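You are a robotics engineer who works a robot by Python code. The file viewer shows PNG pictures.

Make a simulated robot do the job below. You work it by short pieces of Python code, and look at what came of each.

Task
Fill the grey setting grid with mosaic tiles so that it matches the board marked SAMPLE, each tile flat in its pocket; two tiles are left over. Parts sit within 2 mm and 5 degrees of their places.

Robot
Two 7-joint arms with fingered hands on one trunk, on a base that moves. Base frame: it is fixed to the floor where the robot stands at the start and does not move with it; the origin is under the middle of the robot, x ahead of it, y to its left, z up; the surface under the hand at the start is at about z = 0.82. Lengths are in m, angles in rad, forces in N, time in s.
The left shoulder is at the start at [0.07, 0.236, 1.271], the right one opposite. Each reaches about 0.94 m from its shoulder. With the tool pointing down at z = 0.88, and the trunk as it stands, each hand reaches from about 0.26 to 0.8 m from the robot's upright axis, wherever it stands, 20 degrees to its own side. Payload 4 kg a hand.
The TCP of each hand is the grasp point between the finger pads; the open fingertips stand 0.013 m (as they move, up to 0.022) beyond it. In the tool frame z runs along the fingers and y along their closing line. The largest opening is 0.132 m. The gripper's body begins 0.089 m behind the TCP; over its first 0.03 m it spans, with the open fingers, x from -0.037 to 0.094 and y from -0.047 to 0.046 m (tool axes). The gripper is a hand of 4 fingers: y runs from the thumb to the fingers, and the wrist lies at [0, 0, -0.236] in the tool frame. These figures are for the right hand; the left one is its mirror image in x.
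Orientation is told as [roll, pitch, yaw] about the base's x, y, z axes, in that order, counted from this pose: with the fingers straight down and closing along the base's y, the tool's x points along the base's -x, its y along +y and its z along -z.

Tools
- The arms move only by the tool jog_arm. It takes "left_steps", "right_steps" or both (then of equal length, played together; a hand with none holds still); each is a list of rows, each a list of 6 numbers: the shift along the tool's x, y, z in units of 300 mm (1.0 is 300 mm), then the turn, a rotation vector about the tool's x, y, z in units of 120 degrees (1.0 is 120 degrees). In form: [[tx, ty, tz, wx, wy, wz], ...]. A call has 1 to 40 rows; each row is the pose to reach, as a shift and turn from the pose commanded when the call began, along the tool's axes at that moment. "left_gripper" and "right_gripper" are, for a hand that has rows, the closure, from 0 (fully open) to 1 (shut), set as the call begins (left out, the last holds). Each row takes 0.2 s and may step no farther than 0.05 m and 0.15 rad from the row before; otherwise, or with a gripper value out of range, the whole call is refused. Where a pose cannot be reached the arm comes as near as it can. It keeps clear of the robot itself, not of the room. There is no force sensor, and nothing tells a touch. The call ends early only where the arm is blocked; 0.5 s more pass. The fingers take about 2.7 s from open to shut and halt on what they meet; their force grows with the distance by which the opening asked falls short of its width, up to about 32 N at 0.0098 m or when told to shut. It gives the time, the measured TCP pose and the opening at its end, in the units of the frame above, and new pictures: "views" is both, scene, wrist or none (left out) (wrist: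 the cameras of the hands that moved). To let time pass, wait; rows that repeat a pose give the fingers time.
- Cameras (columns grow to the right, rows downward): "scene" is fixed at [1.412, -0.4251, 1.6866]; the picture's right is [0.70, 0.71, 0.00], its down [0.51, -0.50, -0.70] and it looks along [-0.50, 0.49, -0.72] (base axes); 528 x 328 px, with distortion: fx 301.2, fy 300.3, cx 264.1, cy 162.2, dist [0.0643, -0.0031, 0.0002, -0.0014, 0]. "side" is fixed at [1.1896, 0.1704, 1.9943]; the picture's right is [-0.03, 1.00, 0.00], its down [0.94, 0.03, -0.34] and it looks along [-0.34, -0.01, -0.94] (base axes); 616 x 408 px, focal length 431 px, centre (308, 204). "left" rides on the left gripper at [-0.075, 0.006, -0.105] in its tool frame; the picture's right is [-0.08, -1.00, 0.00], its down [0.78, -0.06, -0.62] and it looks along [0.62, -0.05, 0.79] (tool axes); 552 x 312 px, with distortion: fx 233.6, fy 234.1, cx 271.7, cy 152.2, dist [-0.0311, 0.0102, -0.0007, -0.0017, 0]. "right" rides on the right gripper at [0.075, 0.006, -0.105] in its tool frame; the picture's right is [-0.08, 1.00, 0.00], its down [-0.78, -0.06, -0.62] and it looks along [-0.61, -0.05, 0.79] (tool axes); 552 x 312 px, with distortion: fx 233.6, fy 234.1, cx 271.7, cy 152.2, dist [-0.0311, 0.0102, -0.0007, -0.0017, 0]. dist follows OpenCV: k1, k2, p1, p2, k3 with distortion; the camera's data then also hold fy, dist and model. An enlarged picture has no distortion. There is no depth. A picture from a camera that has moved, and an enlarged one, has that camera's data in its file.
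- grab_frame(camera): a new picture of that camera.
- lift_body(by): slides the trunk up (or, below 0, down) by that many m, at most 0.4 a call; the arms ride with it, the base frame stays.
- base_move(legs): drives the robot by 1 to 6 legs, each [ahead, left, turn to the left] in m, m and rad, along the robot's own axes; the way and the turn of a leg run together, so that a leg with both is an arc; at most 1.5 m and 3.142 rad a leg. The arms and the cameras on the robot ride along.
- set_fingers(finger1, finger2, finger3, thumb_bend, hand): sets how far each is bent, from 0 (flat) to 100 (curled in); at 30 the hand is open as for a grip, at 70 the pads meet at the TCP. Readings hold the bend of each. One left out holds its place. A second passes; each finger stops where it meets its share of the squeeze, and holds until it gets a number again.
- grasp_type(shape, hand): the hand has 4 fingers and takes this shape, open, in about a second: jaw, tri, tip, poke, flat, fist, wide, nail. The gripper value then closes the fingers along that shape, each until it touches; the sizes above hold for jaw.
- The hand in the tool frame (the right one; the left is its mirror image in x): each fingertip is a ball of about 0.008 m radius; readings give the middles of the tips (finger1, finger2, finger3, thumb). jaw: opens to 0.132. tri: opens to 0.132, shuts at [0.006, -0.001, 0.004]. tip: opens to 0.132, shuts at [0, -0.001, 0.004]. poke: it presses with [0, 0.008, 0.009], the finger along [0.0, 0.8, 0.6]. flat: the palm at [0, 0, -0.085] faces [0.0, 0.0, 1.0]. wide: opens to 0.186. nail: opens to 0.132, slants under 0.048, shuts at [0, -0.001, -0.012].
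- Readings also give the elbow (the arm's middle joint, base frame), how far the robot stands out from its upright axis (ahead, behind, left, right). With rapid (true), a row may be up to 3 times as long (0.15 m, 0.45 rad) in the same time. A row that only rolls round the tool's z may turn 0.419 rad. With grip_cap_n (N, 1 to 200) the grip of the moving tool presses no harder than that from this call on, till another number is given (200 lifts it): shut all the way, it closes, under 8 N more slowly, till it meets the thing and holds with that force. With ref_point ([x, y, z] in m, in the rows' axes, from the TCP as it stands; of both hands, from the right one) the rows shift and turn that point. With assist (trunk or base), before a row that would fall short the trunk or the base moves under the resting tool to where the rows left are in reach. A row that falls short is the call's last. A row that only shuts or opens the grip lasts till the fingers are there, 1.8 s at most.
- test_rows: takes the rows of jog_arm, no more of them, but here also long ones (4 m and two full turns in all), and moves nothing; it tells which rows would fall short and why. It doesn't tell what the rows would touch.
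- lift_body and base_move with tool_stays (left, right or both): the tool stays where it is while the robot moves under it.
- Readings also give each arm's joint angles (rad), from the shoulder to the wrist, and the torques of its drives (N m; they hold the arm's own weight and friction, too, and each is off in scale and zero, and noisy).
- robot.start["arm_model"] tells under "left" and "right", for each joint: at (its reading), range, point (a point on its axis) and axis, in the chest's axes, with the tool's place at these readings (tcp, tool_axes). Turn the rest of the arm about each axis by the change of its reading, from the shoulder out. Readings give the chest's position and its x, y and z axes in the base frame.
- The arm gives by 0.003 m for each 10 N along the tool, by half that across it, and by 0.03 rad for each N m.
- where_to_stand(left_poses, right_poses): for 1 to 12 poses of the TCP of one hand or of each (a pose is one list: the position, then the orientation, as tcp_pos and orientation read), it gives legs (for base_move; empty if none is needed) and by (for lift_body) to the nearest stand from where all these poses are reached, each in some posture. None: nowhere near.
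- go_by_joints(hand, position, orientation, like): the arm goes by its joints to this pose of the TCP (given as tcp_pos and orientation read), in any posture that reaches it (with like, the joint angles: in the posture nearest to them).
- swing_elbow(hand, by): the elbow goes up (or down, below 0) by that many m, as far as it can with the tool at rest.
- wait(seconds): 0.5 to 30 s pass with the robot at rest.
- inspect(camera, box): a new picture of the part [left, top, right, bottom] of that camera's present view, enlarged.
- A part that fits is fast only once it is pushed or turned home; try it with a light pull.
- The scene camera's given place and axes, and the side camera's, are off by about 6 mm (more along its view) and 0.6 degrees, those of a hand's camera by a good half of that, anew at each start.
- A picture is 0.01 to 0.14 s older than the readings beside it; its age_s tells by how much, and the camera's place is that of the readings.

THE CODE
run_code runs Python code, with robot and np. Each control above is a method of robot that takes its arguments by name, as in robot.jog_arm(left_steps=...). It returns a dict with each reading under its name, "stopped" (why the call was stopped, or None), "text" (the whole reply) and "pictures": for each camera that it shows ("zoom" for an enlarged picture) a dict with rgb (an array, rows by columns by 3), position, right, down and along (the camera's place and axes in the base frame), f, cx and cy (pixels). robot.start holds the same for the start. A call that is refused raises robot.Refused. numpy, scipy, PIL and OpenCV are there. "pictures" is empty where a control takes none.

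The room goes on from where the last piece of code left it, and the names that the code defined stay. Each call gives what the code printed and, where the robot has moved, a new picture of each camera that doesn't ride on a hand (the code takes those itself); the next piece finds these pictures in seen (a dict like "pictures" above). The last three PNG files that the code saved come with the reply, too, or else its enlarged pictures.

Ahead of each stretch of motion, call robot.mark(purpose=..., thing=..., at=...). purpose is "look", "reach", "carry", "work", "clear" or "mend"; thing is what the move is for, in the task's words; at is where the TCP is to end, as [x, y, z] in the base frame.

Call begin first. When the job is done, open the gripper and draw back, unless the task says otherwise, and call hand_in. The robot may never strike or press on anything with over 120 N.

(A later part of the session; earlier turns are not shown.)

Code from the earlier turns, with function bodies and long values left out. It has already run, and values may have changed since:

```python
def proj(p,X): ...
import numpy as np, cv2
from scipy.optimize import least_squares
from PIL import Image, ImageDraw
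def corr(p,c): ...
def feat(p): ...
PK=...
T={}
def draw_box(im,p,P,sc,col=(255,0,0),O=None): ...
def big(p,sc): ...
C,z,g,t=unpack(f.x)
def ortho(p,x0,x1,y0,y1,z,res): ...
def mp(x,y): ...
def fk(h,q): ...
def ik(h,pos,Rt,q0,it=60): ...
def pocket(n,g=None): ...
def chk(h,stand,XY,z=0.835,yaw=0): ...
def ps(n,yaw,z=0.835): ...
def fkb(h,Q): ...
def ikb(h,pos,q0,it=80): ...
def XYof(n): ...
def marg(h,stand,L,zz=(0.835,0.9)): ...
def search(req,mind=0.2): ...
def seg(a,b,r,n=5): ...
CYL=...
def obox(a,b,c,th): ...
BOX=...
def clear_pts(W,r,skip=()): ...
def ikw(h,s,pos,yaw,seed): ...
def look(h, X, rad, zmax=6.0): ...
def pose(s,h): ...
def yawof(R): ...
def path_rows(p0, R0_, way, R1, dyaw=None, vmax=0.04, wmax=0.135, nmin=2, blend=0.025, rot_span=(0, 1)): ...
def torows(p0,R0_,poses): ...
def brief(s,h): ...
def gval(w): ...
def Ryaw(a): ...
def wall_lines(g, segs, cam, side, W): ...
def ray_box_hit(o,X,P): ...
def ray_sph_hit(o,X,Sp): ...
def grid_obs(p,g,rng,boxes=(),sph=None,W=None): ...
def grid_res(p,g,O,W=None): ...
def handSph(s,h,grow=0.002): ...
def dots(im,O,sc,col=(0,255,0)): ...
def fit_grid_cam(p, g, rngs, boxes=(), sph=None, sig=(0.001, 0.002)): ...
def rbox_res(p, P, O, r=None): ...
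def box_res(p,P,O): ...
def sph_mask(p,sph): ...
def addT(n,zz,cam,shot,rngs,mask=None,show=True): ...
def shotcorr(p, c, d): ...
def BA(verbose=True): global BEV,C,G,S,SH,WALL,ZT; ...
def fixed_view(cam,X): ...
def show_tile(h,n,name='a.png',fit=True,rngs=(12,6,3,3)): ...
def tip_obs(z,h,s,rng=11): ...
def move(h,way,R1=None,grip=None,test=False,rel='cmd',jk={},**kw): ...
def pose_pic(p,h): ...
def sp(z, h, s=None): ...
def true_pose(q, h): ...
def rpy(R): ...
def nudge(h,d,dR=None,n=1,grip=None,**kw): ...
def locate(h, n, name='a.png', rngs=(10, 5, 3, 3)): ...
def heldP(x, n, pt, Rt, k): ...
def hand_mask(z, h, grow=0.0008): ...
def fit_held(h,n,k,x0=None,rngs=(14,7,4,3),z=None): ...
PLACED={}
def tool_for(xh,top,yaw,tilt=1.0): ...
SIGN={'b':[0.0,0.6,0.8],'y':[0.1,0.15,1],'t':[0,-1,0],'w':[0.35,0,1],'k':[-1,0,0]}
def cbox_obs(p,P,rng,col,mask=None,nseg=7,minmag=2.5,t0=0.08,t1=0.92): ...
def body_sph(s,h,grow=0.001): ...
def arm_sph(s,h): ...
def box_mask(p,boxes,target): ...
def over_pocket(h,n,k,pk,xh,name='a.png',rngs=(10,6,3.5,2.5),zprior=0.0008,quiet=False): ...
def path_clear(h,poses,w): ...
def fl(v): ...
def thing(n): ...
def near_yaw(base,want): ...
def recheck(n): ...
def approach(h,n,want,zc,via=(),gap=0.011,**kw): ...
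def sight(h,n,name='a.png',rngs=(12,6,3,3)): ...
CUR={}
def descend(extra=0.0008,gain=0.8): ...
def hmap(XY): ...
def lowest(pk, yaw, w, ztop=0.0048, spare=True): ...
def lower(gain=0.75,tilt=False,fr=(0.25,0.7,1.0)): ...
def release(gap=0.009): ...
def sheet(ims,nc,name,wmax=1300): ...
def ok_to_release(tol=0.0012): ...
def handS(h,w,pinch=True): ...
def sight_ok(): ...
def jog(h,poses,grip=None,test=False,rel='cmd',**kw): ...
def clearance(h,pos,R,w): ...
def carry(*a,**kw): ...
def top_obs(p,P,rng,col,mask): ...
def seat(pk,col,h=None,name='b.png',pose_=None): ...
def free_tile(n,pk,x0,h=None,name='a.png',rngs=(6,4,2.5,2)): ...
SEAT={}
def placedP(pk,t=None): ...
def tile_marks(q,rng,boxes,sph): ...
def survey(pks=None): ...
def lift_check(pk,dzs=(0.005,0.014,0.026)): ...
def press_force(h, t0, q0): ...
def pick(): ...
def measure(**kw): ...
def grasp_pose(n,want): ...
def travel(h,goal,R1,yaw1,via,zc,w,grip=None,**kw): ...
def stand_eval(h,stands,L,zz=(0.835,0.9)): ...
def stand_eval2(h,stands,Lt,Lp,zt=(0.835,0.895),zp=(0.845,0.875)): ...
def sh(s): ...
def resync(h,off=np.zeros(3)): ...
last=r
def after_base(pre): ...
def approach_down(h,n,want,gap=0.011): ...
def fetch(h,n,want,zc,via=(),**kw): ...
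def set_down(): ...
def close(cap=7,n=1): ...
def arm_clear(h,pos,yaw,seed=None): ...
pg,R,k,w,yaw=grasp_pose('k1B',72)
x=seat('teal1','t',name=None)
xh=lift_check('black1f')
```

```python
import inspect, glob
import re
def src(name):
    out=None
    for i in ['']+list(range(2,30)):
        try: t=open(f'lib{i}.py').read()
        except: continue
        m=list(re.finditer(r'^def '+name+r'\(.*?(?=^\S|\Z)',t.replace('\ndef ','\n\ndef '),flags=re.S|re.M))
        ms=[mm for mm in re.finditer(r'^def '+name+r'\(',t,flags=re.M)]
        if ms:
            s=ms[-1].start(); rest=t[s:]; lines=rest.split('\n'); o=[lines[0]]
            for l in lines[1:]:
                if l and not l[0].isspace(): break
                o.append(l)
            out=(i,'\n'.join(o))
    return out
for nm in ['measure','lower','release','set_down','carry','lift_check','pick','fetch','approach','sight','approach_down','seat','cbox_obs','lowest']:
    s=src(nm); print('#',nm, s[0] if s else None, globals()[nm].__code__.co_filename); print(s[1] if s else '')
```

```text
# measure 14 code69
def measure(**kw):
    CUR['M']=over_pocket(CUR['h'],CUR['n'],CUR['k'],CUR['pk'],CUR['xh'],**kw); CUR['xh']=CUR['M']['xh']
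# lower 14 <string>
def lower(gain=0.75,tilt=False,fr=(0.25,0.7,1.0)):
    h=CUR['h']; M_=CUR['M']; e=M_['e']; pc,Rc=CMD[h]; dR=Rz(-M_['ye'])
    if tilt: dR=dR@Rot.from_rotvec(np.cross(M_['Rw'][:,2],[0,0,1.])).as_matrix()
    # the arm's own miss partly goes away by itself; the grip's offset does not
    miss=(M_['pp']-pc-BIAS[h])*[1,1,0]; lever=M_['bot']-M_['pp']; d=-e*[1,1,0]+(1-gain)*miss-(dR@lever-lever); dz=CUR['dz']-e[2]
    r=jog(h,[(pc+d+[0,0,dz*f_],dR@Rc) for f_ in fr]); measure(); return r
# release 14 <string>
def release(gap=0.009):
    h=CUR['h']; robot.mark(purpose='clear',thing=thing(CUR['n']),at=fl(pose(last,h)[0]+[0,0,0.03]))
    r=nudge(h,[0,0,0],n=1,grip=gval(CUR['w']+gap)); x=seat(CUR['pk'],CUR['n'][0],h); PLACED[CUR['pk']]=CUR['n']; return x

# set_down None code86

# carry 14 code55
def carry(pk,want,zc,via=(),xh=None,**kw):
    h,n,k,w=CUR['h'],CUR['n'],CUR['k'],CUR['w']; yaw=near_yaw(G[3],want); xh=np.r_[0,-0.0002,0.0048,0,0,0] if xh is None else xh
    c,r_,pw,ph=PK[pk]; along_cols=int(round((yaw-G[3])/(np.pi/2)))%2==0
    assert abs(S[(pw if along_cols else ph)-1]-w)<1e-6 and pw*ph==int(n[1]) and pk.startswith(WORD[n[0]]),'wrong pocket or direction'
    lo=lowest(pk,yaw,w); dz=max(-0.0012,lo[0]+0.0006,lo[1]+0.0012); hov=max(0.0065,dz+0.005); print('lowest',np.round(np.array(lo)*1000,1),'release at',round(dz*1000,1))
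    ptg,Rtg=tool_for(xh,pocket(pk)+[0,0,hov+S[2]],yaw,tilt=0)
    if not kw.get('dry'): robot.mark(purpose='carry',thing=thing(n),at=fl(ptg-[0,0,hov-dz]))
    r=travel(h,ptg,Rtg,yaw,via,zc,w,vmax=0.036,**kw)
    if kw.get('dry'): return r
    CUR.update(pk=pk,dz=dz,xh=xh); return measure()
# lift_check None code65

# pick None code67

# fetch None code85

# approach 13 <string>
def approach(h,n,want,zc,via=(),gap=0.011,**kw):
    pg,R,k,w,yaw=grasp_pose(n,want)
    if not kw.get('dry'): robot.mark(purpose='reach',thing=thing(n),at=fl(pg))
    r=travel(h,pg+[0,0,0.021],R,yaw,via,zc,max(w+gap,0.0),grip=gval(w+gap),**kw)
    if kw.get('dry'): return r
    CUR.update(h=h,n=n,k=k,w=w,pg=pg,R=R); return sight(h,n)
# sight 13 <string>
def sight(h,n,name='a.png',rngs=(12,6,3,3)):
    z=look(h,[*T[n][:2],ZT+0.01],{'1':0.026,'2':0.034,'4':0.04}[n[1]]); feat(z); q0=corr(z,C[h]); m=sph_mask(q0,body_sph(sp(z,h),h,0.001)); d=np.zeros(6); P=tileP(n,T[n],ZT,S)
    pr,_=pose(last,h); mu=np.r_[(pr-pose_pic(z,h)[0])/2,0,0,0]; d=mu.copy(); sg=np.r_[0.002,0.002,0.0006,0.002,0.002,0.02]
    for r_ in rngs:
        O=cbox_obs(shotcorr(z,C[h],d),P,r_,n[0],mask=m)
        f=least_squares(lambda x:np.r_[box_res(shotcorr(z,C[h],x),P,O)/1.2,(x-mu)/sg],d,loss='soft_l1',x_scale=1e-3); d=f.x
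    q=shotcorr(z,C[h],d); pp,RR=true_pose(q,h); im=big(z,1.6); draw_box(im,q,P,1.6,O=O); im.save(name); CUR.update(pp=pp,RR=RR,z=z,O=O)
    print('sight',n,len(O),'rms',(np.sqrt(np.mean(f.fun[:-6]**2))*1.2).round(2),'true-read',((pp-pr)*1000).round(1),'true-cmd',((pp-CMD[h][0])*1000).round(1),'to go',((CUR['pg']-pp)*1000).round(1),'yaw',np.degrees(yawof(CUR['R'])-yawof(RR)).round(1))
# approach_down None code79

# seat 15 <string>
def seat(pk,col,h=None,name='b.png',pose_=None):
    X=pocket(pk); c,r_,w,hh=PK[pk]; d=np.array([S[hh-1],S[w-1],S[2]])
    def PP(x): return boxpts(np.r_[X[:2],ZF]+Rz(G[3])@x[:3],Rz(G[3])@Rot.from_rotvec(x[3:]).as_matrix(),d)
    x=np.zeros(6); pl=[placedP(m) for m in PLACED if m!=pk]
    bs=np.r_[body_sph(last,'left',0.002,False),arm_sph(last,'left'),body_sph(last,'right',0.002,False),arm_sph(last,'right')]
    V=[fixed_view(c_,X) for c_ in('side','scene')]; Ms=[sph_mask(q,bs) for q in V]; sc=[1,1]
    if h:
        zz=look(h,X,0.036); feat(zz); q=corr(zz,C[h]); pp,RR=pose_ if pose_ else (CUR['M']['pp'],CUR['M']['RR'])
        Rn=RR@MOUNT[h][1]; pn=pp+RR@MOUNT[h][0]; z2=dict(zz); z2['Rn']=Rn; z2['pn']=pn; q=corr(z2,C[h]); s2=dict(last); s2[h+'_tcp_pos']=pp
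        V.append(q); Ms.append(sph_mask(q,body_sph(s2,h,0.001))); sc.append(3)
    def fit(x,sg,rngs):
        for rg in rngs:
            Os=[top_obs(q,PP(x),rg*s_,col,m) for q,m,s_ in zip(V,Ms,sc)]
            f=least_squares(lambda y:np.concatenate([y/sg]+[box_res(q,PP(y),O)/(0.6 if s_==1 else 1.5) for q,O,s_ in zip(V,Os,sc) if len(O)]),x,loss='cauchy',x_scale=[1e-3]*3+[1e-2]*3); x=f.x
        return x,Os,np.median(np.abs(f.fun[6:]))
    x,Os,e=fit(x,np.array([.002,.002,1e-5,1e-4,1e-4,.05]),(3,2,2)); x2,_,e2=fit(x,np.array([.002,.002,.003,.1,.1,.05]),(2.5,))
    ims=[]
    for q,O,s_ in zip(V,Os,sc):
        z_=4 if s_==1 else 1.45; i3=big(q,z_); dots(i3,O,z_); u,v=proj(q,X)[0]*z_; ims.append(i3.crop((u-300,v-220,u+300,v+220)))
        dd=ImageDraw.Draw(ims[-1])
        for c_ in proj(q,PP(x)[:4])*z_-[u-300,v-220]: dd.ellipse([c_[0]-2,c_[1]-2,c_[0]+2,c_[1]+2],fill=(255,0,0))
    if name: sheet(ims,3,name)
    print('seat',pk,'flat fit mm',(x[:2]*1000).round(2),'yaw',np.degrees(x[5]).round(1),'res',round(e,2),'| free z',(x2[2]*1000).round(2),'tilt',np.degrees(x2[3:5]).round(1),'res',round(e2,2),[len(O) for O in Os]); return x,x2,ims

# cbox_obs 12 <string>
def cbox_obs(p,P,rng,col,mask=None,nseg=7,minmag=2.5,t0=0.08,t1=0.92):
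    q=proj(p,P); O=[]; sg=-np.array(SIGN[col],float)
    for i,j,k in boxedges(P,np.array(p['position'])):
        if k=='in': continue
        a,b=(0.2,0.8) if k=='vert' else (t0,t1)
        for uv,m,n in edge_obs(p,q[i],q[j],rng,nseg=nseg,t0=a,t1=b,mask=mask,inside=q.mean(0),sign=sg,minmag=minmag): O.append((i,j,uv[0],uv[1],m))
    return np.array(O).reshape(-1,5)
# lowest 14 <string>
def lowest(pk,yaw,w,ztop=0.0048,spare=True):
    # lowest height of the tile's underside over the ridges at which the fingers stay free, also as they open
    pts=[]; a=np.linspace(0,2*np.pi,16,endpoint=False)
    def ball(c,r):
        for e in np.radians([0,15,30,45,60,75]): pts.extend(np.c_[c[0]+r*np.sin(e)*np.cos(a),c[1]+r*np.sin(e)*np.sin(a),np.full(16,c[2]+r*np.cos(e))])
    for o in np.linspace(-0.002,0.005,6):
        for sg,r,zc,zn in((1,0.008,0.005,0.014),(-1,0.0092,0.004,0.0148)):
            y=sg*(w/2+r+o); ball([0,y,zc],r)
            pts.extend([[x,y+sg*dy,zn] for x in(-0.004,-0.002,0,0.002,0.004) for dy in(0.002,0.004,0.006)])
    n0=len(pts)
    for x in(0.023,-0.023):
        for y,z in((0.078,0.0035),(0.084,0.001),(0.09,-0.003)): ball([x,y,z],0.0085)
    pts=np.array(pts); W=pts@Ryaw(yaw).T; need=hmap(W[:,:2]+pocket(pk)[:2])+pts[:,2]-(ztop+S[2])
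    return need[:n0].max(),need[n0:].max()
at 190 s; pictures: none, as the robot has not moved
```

```python
import dis
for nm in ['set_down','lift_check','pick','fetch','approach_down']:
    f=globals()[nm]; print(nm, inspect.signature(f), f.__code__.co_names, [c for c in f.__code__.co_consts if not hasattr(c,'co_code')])
h='left'; n='k1B'
pt,Rt=pose(last,h); zh=look(h,pt+Rt@[0,0,0.01],0.024); feat(zh)
pt,Rt=pose_pic(zh,h); qh=corr(zh,C[h])
P=heldP(CUR['xh0'],n,pt,Rt,0)[0]
rgb=zh['rgb'].astype(float); g=(255*(rgb/255)**0.5).astype(np.uint8)
z2=dict(zh); z2['rgb']=g
im=big(z2,1.6); im0=im.copy(); draw_box(im,qh,P,1.6)
sheet([im0,im],2,'a.png')
```

```text
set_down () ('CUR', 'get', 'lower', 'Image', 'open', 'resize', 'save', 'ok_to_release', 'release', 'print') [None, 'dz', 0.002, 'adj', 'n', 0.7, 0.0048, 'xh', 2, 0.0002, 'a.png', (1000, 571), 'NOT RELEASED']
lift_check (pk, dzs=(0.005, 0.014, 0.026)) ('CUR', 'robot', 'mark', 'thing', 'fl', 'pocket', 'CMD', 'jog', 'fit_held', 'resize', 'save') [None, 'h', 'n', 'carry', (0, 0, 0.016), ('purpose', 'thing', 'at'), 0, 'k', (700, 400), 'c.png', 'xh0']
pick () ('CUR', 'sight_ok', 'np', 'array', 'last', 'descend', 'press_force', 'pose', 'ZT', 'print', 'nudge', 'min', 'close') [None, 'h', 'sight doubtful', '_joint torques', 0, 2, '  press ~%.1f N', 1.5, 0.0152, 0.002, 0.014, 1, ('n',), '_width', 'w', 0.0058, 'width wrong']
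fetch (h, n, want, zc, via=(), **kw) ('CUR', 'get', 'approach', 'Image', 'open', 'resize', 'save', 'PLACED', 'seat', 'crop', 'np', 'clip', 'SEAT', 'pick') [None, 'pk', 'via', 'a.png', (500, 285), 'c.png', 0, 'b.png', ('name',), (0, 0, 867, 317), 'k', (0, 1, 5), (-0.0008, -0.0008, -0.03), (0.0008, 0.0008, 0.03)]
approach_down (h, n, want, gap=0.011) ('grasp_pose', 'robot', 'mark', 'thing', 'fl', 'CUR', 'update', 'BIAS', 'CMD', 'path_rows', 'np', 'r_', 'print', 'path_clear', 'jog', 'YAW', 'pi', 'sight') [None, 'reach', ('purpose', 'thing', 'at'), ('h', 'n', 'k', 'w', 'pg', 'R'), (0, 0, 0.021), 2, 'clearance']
at 190 s; pictures: a.png
```

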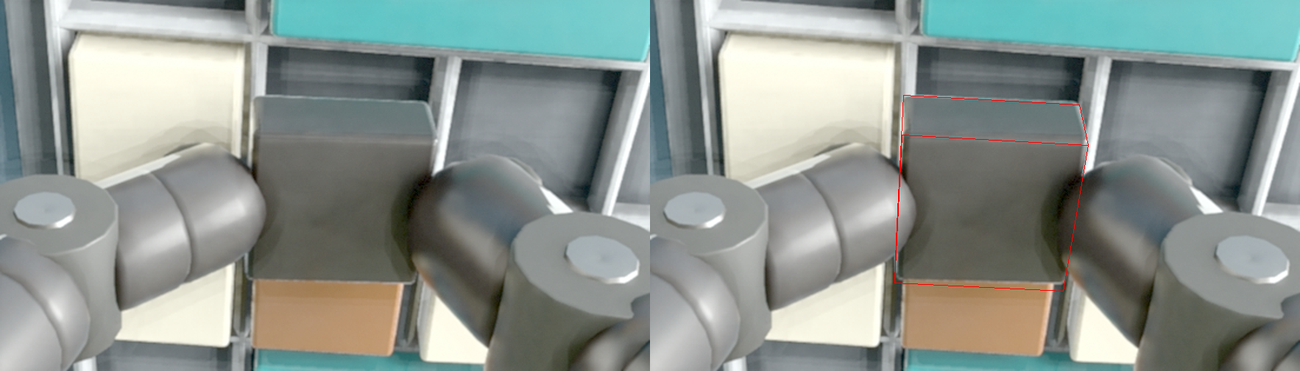

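```python
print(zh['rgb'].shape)
im=big(z2,4); W_,H_=im.size; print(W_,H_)
q=proj(qh,P); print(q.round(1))
x0_,y0_=int(q[:,0].min())-25,int(q[:,1].min())-20
im=big(z2,6); d=ImageDraw.Draw(im)
for c in q*6: d.ellipse([c[0]-3,c[1]-3,c[0]+3,c[1]+3],fill=(255,0,0))
im.crop((x0_*6,y0_*6,(x0_+200)*6,(y0_+190)*6)).save('a.png'); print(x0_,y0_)
print(src('edge_obs')[1]); print(src('big')[1]); print(src('feat')[1]); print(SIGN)
```

```text
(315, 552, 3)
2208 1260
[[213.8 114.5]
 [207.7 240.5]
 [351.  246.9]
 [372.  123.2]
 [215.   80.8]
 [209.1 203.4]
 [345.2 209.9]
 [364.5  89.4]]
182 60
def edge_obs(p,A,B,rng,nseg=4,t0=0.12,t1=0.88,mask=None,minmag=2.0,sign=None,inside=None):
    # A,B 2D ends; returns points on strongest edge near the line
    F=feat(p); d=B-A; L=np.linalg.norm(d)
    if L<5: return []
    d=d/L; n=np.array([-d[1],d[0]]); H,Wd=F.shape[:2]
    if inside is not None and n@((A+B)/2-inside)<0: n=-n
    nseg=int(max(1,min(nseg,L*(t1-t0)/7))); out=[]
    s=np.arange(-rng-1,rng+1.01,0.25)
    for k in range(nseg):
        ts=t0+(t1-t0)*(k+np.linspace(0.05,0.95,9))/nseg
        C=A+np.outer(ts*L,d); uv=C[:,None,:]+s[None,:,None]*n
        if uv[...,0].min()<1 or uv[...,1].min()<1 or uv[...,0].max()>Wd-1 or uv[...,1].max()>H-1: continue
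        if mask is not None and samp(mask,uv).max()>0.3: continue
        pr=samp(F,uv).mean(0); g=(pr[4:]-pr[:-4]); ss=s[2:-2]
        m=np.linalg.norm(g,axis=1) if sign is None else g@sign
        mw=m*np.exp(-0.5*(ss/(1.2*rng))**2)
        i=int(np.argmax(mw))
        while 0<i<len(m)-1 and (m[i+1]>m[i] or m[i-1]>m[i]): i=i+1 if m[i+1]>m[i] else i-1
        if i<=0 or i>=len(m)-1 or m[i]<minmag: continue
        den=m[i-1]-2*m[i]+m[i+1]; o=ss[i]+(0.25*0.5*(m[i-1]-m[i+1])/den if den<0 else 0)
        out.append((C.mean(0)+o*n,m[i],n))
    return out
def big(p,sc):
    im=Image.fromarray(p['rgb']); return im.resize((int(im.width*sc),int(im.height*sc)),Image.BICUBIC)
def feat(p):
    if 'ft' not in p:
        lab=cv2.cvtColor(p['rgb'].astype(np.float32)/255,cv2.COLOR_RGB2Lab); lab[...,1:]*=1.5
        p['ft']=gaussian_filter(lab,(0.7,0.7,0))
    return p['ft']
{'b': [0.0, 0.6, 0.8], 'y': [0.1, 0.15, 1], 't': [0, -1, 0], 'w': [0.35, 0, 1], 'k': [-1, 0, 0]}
at 190 s; pictures: a.png
```

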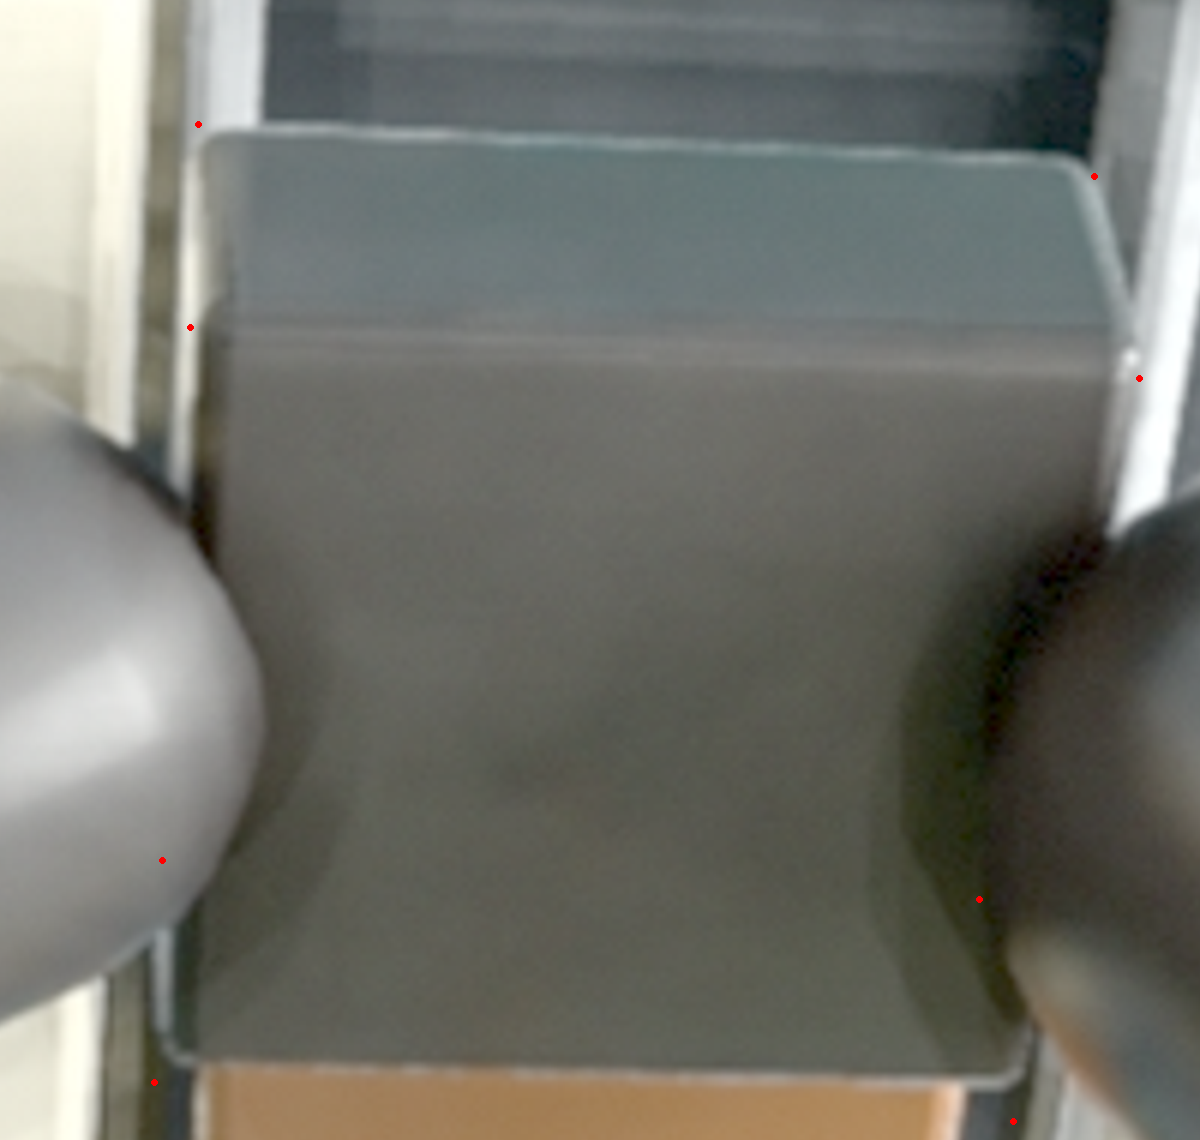

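```python
def man(lst,x0_,y0_,sc=6): return np.array([[i,j,u/sc+x0_,v/sc+y0_,10] for (i,j),pts in lst for u,v in pts])
Om_=man([((7,4),[(280,121),(600,135),(1040,151)]),((1,2),[(220,1065),(600,1076),(980,1088)]),((0,1),[(184,350),(178,470),(153,950)]),((2,3),[(1037,1035),(1138,400)]),((3,7),[(1102,205),(1126,290)]),((0,3),[(300,335),(1050,360)])],x0_,y0_)
xa=CUR['xh0'].copy(); sg=np.r_[0.002,0.0015,0.0005,0.03,0.03,0.06]
f=least_squares(lambda x:np.r_[(x-xa)/sg,box_res(qh,heldP(x,n,pt,Rt,0)[0],Om_)/0.9],xa,x_scale=[1e-3]*3+[1e-2]*3)
print((f.x[:3]*1000).round(2),np.degrees(f.x[3:]).round(2),f.fun[6:].round(1))
xman=f.x
s=open('lib17.py').read()
s=s.replace("zprior=0.0008,quiet=False):","zprior=0.0008,quiet=False):\n    frozen=(n[0]=='k')")
s=s.replace("    FV=[fixed_view","    if frozen: sg[:6]=1e-5\n    FV=[fixed_view")
s=s.replace("pp,RR,(P,Rw)=world(x)\n        Og","pp,RR,(P,Rw)=world(x)\n        if frozen: Oh=Oh[:0]\n        Og")
s=s.replace("if it>=2:","if it>=2 and not frozen:")
s=s.replace("draw_box(im,qh,heldP(x[:6],n,pt,Rt,k)[0],1.6,O=Oh)","draw_box(im,qh,heldP(x[:6],n,pt,Rt,k)[0],1.6,O=Oh)")
open('lib18.py','w').write(s); exec(s)
CUR['xh']=xman.copy(); measure()
```

```text
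[-0.37 -1.38  3.56] [-2.24 -4.11 -0.55] [ 1.8  1.6  1.9  0.8  0.7  0.9 -0.1  0.1  1.4  1.1  0.  -0.6  0.8 -2.  -1.3]
held [-0.37 -1.38  3.56] [-2.2 -4.1 -0.5] obs [(0, 0), (20, 0.5), (0, 0), (0, 0), (34, 0.4)] true-cmd [-3.6 -1.6  4.3] true-read [0.2 0.2 0.3]
  bottom vs pocket (grid axes) mm [-1.92  1.17 11.75] yaw 0.47 tilt [ 2.9 -3.8]
at 190 s; pictures: a.png
```

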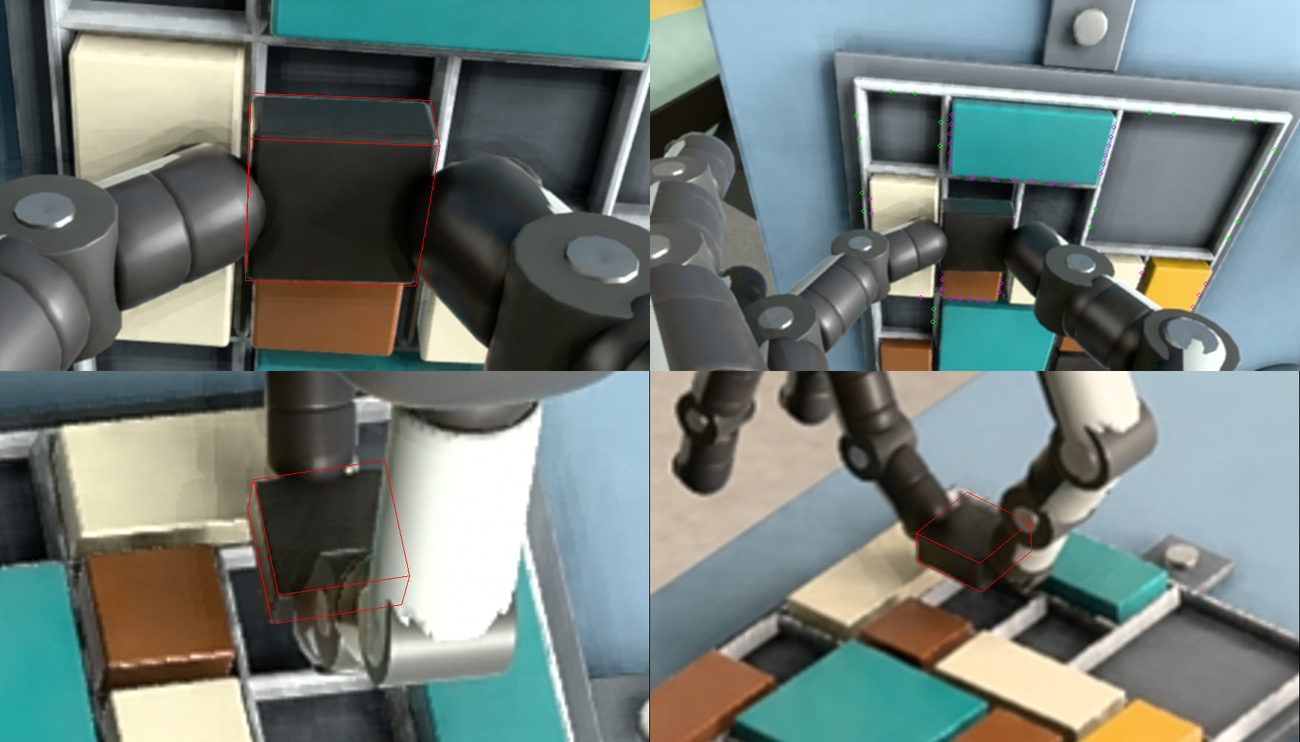

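```python
CUR['xh']=0.5*(xman+CUR['xh0']); CUR['xh'][5]=xman[5]; measure(); print(CUR['dz'])
set_down()
```

```text
held [ 0.16 -1.39  4.29] [-1.9 -2.1 -0.5] obs [(0, 0), (20, 0.5), (0, 0), (0, 0), (34, 0.4)] true-cmd [-3.6 -1.6  4.3] true-read [0.2 0.2 0.3]
  bottom vs pocket (grid axes) mm [-1.87  0.29 11.  ] yaw 0.52 tilt [ 2.3 -1.8]
0.003799999999999984
3 rows l t=190.9 stop=None tcp=[0.4524 0.4119 0.849 ] rpy=[ 0.29  0.   98.38] w=0.0203 tips=[-0.0012  0.0158  0.0049] [ 0.     -0.0186  0.0033] q=[ 0.79  1.32 -2.05  2.26 -0.48 -0.81 -0.49] chest=1.425 | vs cmd [-2.7 -1.6  3.1] [-0.04  0.28 -0.03] vs aim [-2.7 -1.6  3.1]
held [ 0.16 -1.39  4.29] [-1.9 -2.1 -0.5] obs [(0, 0), (18, 0.7), (0, 0), (0, 0), (39, 0.4)] true-cmd [-2.4 -1.6  3.4] true-read [0.3 0.  0.2]
  bottom vs pocket (grid axes) mm [ 1.06 -0.3   3.05] yaw 0.01 tilt [ 2.3 -1.7]
1 rows l t=192.2 stop=None tcp=[0.4524 0.4119 0.8492] rpy=[ 0.29  0.   98.32] w=0.0327 tips=[-0.0003  0.0241  0.0057] [ 0.0005 -0.0256  0.0025] q=[ 0.79  1.32 -2.05  2.26 -0.48 -0.81 -0.49] chest=1.425 | vs cmd [-2.7 -1.6  3.3] [-0.04  0.28 -0.08] vs aim [-2.7 -1.6  3.3]
seat black1f flat fit mm [ 0.11 -0.  ] yaw 2.5 res 1.26 | free z 2.32 tilt [ 1.7 -6.5] res 0.44 [9, 4, 11]
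at 192 s; pictures: scene, side, a.png, b.png
```

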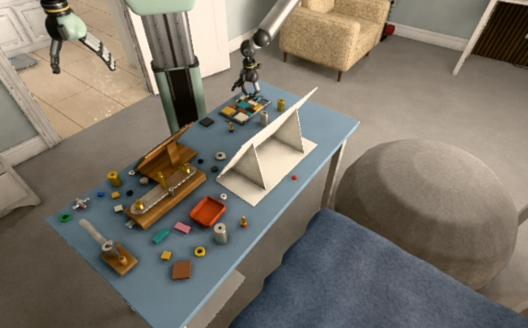

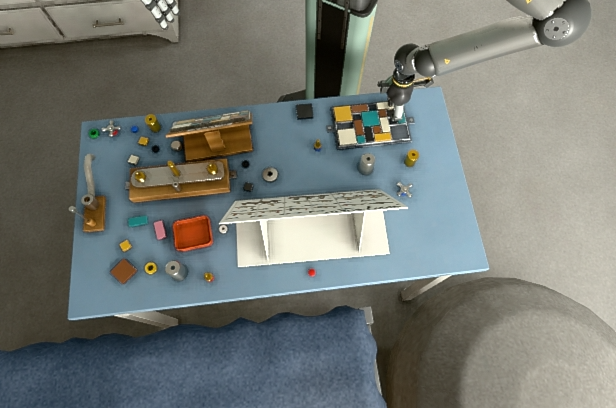

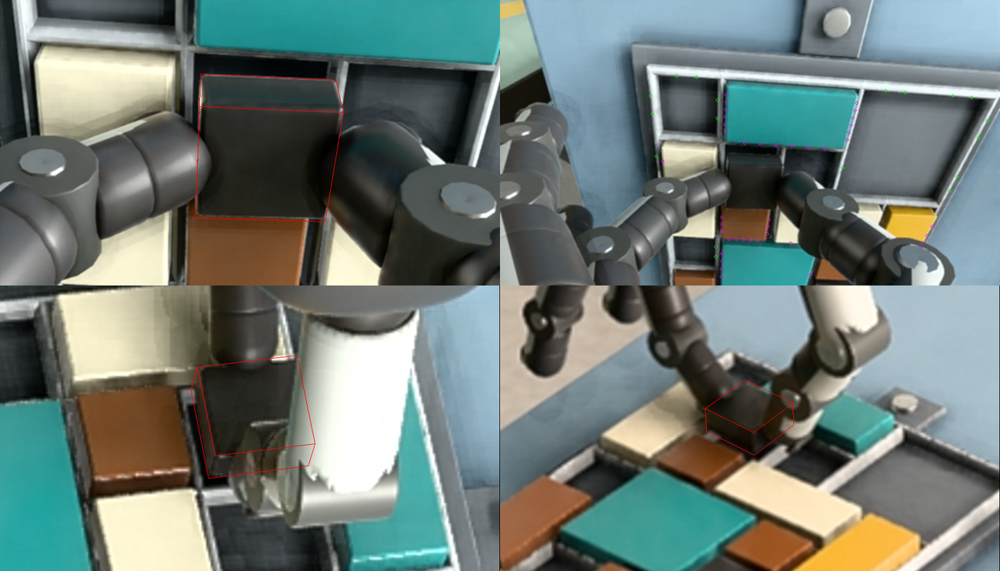

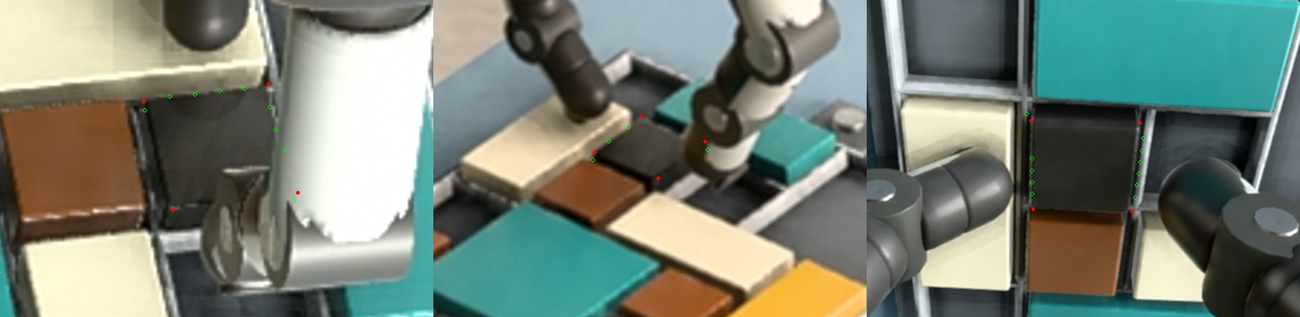

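```python
def gam(z,g=0.55):
    z2=dict(z); z2['rgb']=(255*(z['rgb']/255.)**g).astype(np.uint8); return z2
X=pocket('black1f'); print(X, {k:pocket(k).round(3) for k in PK if k not in PLACED})
zz=look('left',X,0.03); ims=[big(gam(zz),1.6)]
for c_ in('side','scene'):
    q=fixed_view(c_,X); i3=big(gam(q),4); u,v=proj(q,X)[0]*4; ims.append(i3.crop((u-441,v-252,u+441,v+252)))
sheet(ims,2,'a.png')
```

```text
[0.4526 0.4124 0.8319] {'brown4': array([0.517, 0.436, 0.832]), 'yellow1f': array([0.479, 0.417, 0.832]), 'teal2h': array([0.502, 0.27 , 0.832]), 'white1': array([0.469, 0.306, 0.832]), 'yellow1n': array([0.422, 0.435, 0.832]), 'black1n': array([0.434, 0.355, 0.832])}
at 192 s; pictures: a.png
```

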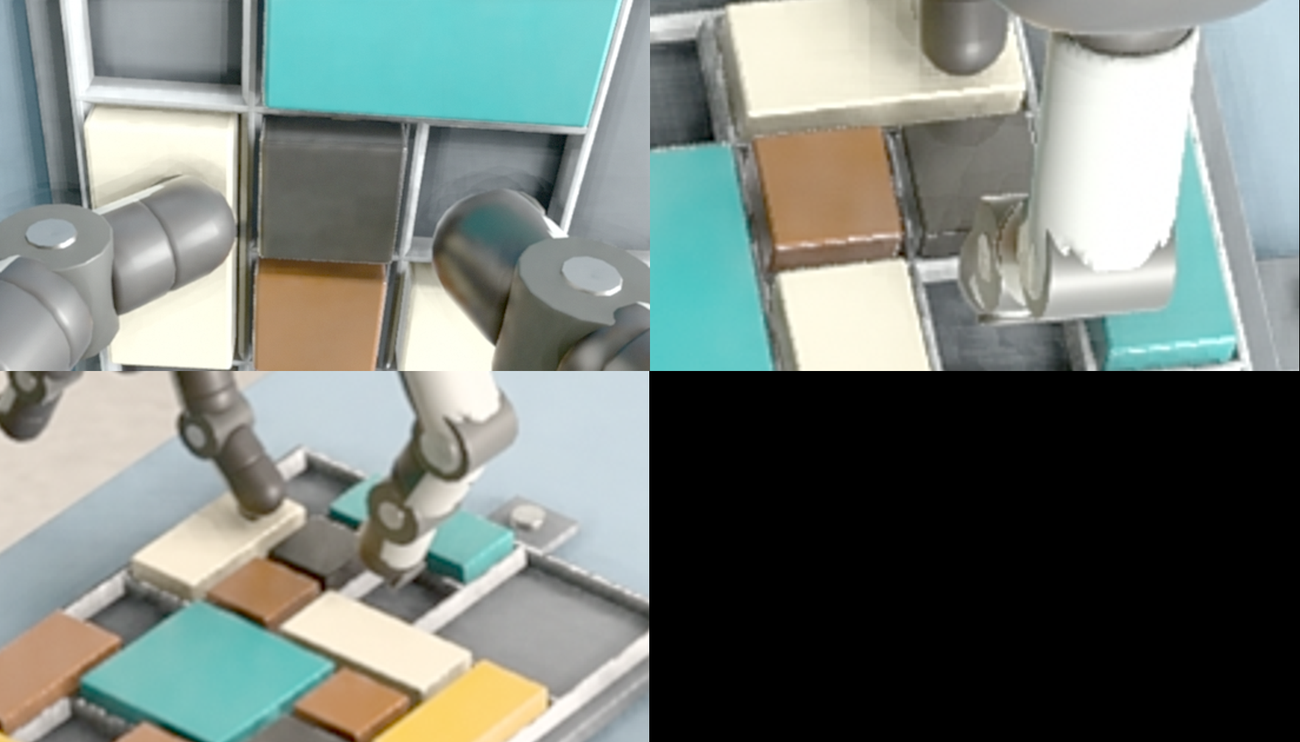

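```python
print(CYL); print(BOX); print({k:np.round(v,4) for k,v in T.items() if k in('k1A','y1A','w1','t2A','y1B','b4','k4','p2')})
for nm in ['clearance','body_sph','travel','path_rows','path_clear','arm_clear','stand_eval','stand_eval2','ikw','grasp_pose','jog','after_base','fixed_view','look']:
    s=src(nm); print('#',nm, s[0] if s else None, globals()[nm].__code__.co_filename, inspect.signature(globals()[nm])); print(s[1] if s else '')
```

```text
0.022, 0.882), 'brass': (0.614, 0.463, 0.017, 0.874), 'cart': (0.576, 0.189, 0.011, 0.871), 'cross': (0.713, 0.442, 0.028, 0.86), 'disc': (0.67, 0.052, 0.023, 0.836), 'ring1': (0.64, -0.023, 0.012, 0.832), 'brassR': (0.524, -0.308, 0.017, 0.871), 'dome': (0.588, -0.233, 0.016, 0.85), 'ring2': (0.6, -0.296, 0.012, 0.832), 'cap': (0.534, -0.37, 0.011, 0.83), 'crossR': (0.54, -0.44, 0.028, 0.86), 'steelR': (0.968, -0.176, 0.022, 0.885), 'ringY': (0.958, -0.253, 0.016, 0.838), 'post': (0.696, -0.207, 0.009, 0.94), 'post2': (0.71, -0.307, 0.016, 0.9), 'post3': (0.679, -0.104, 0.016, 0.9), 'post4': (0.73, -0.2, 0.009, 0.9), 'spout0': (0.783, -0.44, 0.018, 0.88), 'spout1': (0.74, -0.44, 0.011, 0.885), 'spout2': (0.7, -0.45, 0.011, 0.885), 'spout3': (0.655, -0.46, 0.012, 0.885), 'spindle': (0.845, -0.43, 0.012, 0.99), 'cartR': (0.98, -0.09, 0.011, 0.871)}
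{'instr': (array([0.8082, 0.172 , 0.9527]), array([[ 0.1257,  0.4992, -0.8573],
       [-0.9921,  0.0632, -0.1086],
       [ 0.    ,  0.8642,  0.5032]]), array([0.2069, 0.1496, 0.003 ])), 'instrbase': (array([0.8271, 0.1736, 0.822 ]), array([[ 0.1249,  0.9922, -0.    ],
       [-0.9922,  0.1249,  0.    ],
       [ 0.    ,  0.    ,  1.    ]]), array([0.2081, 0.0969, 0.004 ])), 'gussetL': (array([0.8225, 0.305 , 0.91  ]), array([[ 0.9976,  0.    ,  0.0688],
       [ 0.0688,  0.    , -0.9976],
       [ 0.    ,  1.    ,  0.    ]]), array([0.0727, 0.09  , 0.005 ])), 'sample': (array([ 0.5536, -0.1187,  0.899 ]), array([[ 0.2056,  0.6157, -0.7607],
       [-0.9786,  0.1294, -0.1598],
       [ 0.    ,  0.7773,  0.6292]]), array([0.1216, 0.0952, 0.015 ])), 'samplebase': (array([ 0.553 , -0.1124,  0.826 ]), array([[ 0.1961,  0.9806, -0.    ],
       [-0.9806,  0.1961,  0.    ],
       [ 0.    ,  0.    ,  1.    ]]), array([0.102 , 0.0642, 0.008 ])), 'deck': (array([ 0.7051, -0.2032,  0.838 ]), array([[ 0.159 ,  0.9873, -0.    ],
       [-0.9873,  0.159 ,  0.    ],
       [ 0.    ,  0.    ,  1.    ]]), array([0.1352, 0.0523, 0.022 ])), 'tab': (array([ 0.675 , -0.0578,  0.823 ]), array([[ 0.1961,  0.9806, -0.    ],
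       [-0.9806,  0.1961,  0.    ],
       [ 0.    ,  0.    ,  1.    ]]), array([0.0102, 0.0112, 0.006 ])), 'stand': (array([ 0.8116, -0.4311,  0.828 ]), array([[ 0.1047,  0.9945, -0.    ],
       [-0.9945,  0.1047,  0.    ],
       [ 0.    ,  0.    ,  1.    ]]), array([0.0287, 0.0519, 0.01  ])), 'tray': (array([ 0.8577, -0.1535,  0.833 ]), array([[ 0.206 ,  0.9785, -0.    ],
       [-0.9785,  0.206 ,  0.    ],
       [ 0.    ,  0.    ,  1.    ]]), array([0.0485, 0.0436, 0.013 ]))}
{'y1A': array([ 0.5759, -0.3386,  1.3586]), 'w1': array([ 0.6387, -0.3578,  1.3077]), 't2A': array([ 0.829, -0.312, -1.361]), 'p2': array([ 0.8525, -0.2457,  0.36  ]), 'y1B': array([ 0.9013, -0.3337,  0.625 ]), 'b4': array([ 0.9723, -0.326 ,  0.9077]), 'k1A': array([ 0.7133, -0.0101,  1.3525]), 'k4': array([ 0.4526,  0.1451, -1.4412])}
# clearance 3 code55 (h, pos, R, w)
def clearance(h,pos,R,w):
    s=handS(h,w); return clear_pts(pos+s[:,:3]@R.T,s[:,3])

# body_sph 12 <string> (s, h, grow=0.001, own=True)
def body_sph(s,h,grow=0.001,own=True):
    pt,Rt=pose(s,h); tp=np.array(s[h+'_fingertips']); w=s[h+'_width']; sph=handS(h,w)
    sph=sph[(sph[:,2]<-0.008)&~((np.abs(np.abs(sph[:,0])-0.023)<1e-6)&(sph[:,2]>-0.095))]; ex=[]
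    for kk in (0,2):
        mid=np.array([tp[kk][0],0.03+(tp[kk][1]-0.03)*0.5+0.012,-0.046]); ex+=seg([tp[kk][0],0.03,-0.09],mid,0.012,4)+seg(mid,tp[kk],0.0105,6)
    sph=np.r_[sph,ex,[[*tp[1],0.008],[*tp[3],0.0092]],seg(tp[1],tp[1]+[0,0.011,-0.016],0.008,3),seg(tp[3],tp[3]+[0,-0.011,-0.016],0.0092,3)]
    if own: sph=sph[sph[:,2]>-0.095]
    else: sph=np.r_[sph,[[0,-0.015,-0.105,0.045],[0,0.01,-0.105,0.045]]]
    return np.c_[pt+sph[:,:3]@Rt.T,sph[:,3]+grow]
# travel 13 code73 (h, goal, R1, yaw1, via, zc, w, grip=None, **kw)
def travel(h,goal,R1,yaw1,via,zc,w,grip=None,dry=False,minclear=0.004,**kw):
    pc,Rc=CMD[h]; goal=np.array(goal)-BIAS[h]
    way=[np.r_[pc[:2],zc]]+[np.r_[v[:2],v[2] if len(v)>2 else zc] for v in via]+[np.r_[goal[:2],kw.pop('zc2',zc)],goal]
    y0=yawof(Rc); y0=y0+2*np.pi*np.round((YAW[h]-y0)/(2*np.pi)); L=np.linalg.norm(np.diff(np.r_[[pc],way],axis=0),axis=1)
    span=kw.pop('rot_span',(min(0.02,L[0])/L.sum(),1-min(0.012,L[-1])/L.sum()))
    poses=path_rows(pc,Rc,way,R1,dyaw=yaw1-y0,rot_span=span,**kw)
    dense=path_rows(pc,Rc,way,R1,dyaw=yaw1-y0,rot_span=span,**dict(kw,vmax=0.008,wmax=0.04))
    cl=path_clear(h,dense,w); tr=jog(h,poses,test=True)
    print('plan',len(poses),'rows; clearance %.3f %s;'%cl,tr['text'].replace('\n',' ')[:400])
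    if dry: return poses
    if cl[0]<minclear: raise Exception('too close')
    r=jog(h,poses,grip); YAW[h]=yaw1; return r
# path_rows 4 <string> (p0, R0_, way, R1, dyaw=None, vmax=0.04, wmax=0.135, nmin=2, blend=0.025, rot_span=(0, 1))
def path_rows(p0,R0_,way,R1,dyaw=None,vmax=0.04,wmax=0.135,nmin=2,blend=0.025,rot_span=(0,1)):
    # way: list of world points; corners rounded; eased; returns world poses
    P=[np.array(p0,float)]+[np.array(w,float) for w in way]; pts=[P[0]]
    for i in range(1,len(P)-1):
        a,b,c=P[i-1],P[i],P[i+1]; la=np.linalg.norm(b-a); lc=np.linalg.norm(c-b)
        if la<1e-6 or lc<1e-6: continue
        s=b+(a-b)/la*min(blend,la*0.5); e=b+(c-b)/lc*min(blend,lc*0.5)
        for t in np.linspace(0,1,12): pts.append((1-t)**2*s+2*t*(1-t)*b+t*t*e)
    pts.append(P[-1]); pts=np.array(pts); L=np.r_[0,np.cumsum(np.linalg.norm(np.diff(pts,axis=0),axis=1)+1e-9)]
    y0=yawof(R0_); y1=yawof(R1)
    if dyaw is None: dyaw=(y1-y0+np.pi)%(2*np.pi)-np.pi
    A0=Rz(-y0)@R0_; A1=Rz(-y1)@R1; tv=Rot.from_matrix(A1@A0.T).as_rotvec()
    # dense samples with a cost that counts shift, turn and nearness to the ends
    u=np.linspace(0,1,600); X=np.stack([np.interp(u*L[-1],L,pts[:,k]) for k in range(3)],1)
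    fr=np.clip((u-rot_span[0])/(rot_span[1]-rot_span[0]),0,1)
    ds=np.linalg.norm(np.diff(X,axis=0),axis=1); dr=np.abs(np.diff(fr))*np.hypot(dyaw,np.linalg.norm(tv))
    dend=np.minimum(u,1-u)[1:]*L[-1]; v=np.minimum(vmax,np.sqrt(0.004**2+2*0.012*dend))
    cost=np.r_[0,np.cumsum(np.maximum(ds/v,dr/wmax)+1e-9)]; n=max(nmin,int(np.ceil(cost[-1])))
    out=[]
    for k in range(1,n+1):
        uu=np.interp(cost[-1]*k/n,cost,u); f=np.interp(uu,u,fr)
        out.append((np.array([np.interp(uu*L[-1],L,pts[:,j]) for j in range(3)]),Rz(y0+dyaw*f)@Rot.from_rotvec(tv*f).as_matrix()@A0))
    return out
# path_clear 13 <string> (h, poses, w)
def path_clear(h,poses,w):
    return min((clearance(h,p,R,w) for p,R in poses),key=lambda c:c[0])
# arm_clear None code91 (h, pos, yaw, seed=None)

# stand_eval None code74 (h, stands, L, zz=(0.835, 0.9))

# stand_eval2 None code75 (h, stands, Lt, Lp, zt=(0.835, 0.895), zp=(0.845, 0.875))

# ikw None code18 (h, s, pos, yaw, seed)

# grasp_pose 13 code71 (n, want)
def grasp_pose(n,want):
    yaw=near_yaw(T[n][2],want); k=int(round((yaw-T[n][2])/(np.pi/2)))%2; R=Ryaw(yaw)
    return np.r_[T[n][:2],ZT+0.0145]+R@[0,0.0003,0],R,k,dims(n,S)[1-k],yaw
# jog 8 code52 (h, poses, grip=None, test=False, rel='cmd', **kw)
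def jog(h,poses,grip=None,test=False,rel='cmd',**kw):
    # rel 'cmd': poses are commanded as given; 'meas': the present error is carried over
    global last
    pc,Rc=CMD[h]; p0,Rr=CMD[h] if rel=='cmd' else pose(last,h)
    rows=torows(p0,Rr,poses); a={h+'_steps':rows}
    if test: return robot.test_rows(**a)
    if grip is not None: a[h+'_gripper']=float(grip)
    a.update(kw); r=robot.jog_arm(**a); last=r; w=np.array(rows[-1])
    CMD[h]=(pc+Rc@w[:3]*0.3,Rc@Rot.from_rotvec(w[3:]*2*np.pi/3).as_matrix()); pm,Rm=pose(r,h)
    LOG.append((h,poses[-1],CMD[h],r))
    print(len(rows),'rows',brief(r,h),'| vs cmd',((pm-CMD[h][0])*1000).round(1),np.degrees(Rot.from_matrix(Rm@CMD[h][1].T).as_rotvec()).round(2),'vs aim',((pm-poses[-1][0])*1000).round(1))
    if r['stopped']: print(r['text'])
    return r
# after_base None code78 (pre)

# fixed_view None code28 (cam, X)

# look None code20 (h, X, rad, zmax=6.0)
at 192 s; pictures: none, as the robot has not moved
```

```python
r=robot.inspect(camera='side',box=[75,100,195,180]); z=r['pictures']['zoom']; big(z,2).save('a.png'); print(z['rgb'].shape)
r=robot.inspect(camera='side',box=[105,195,240,290]); z=r['pictures']['zoom']; big(z,2).save('b.png')
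r=robot.inspect(camera='side',box=[195,140,315,220]); z=r['pictures']['zoom']; big(z,2).save('c.png')
```

```text
(408, 616, 3)
at 192 s; pictures: a.png, b.png, c.png
```

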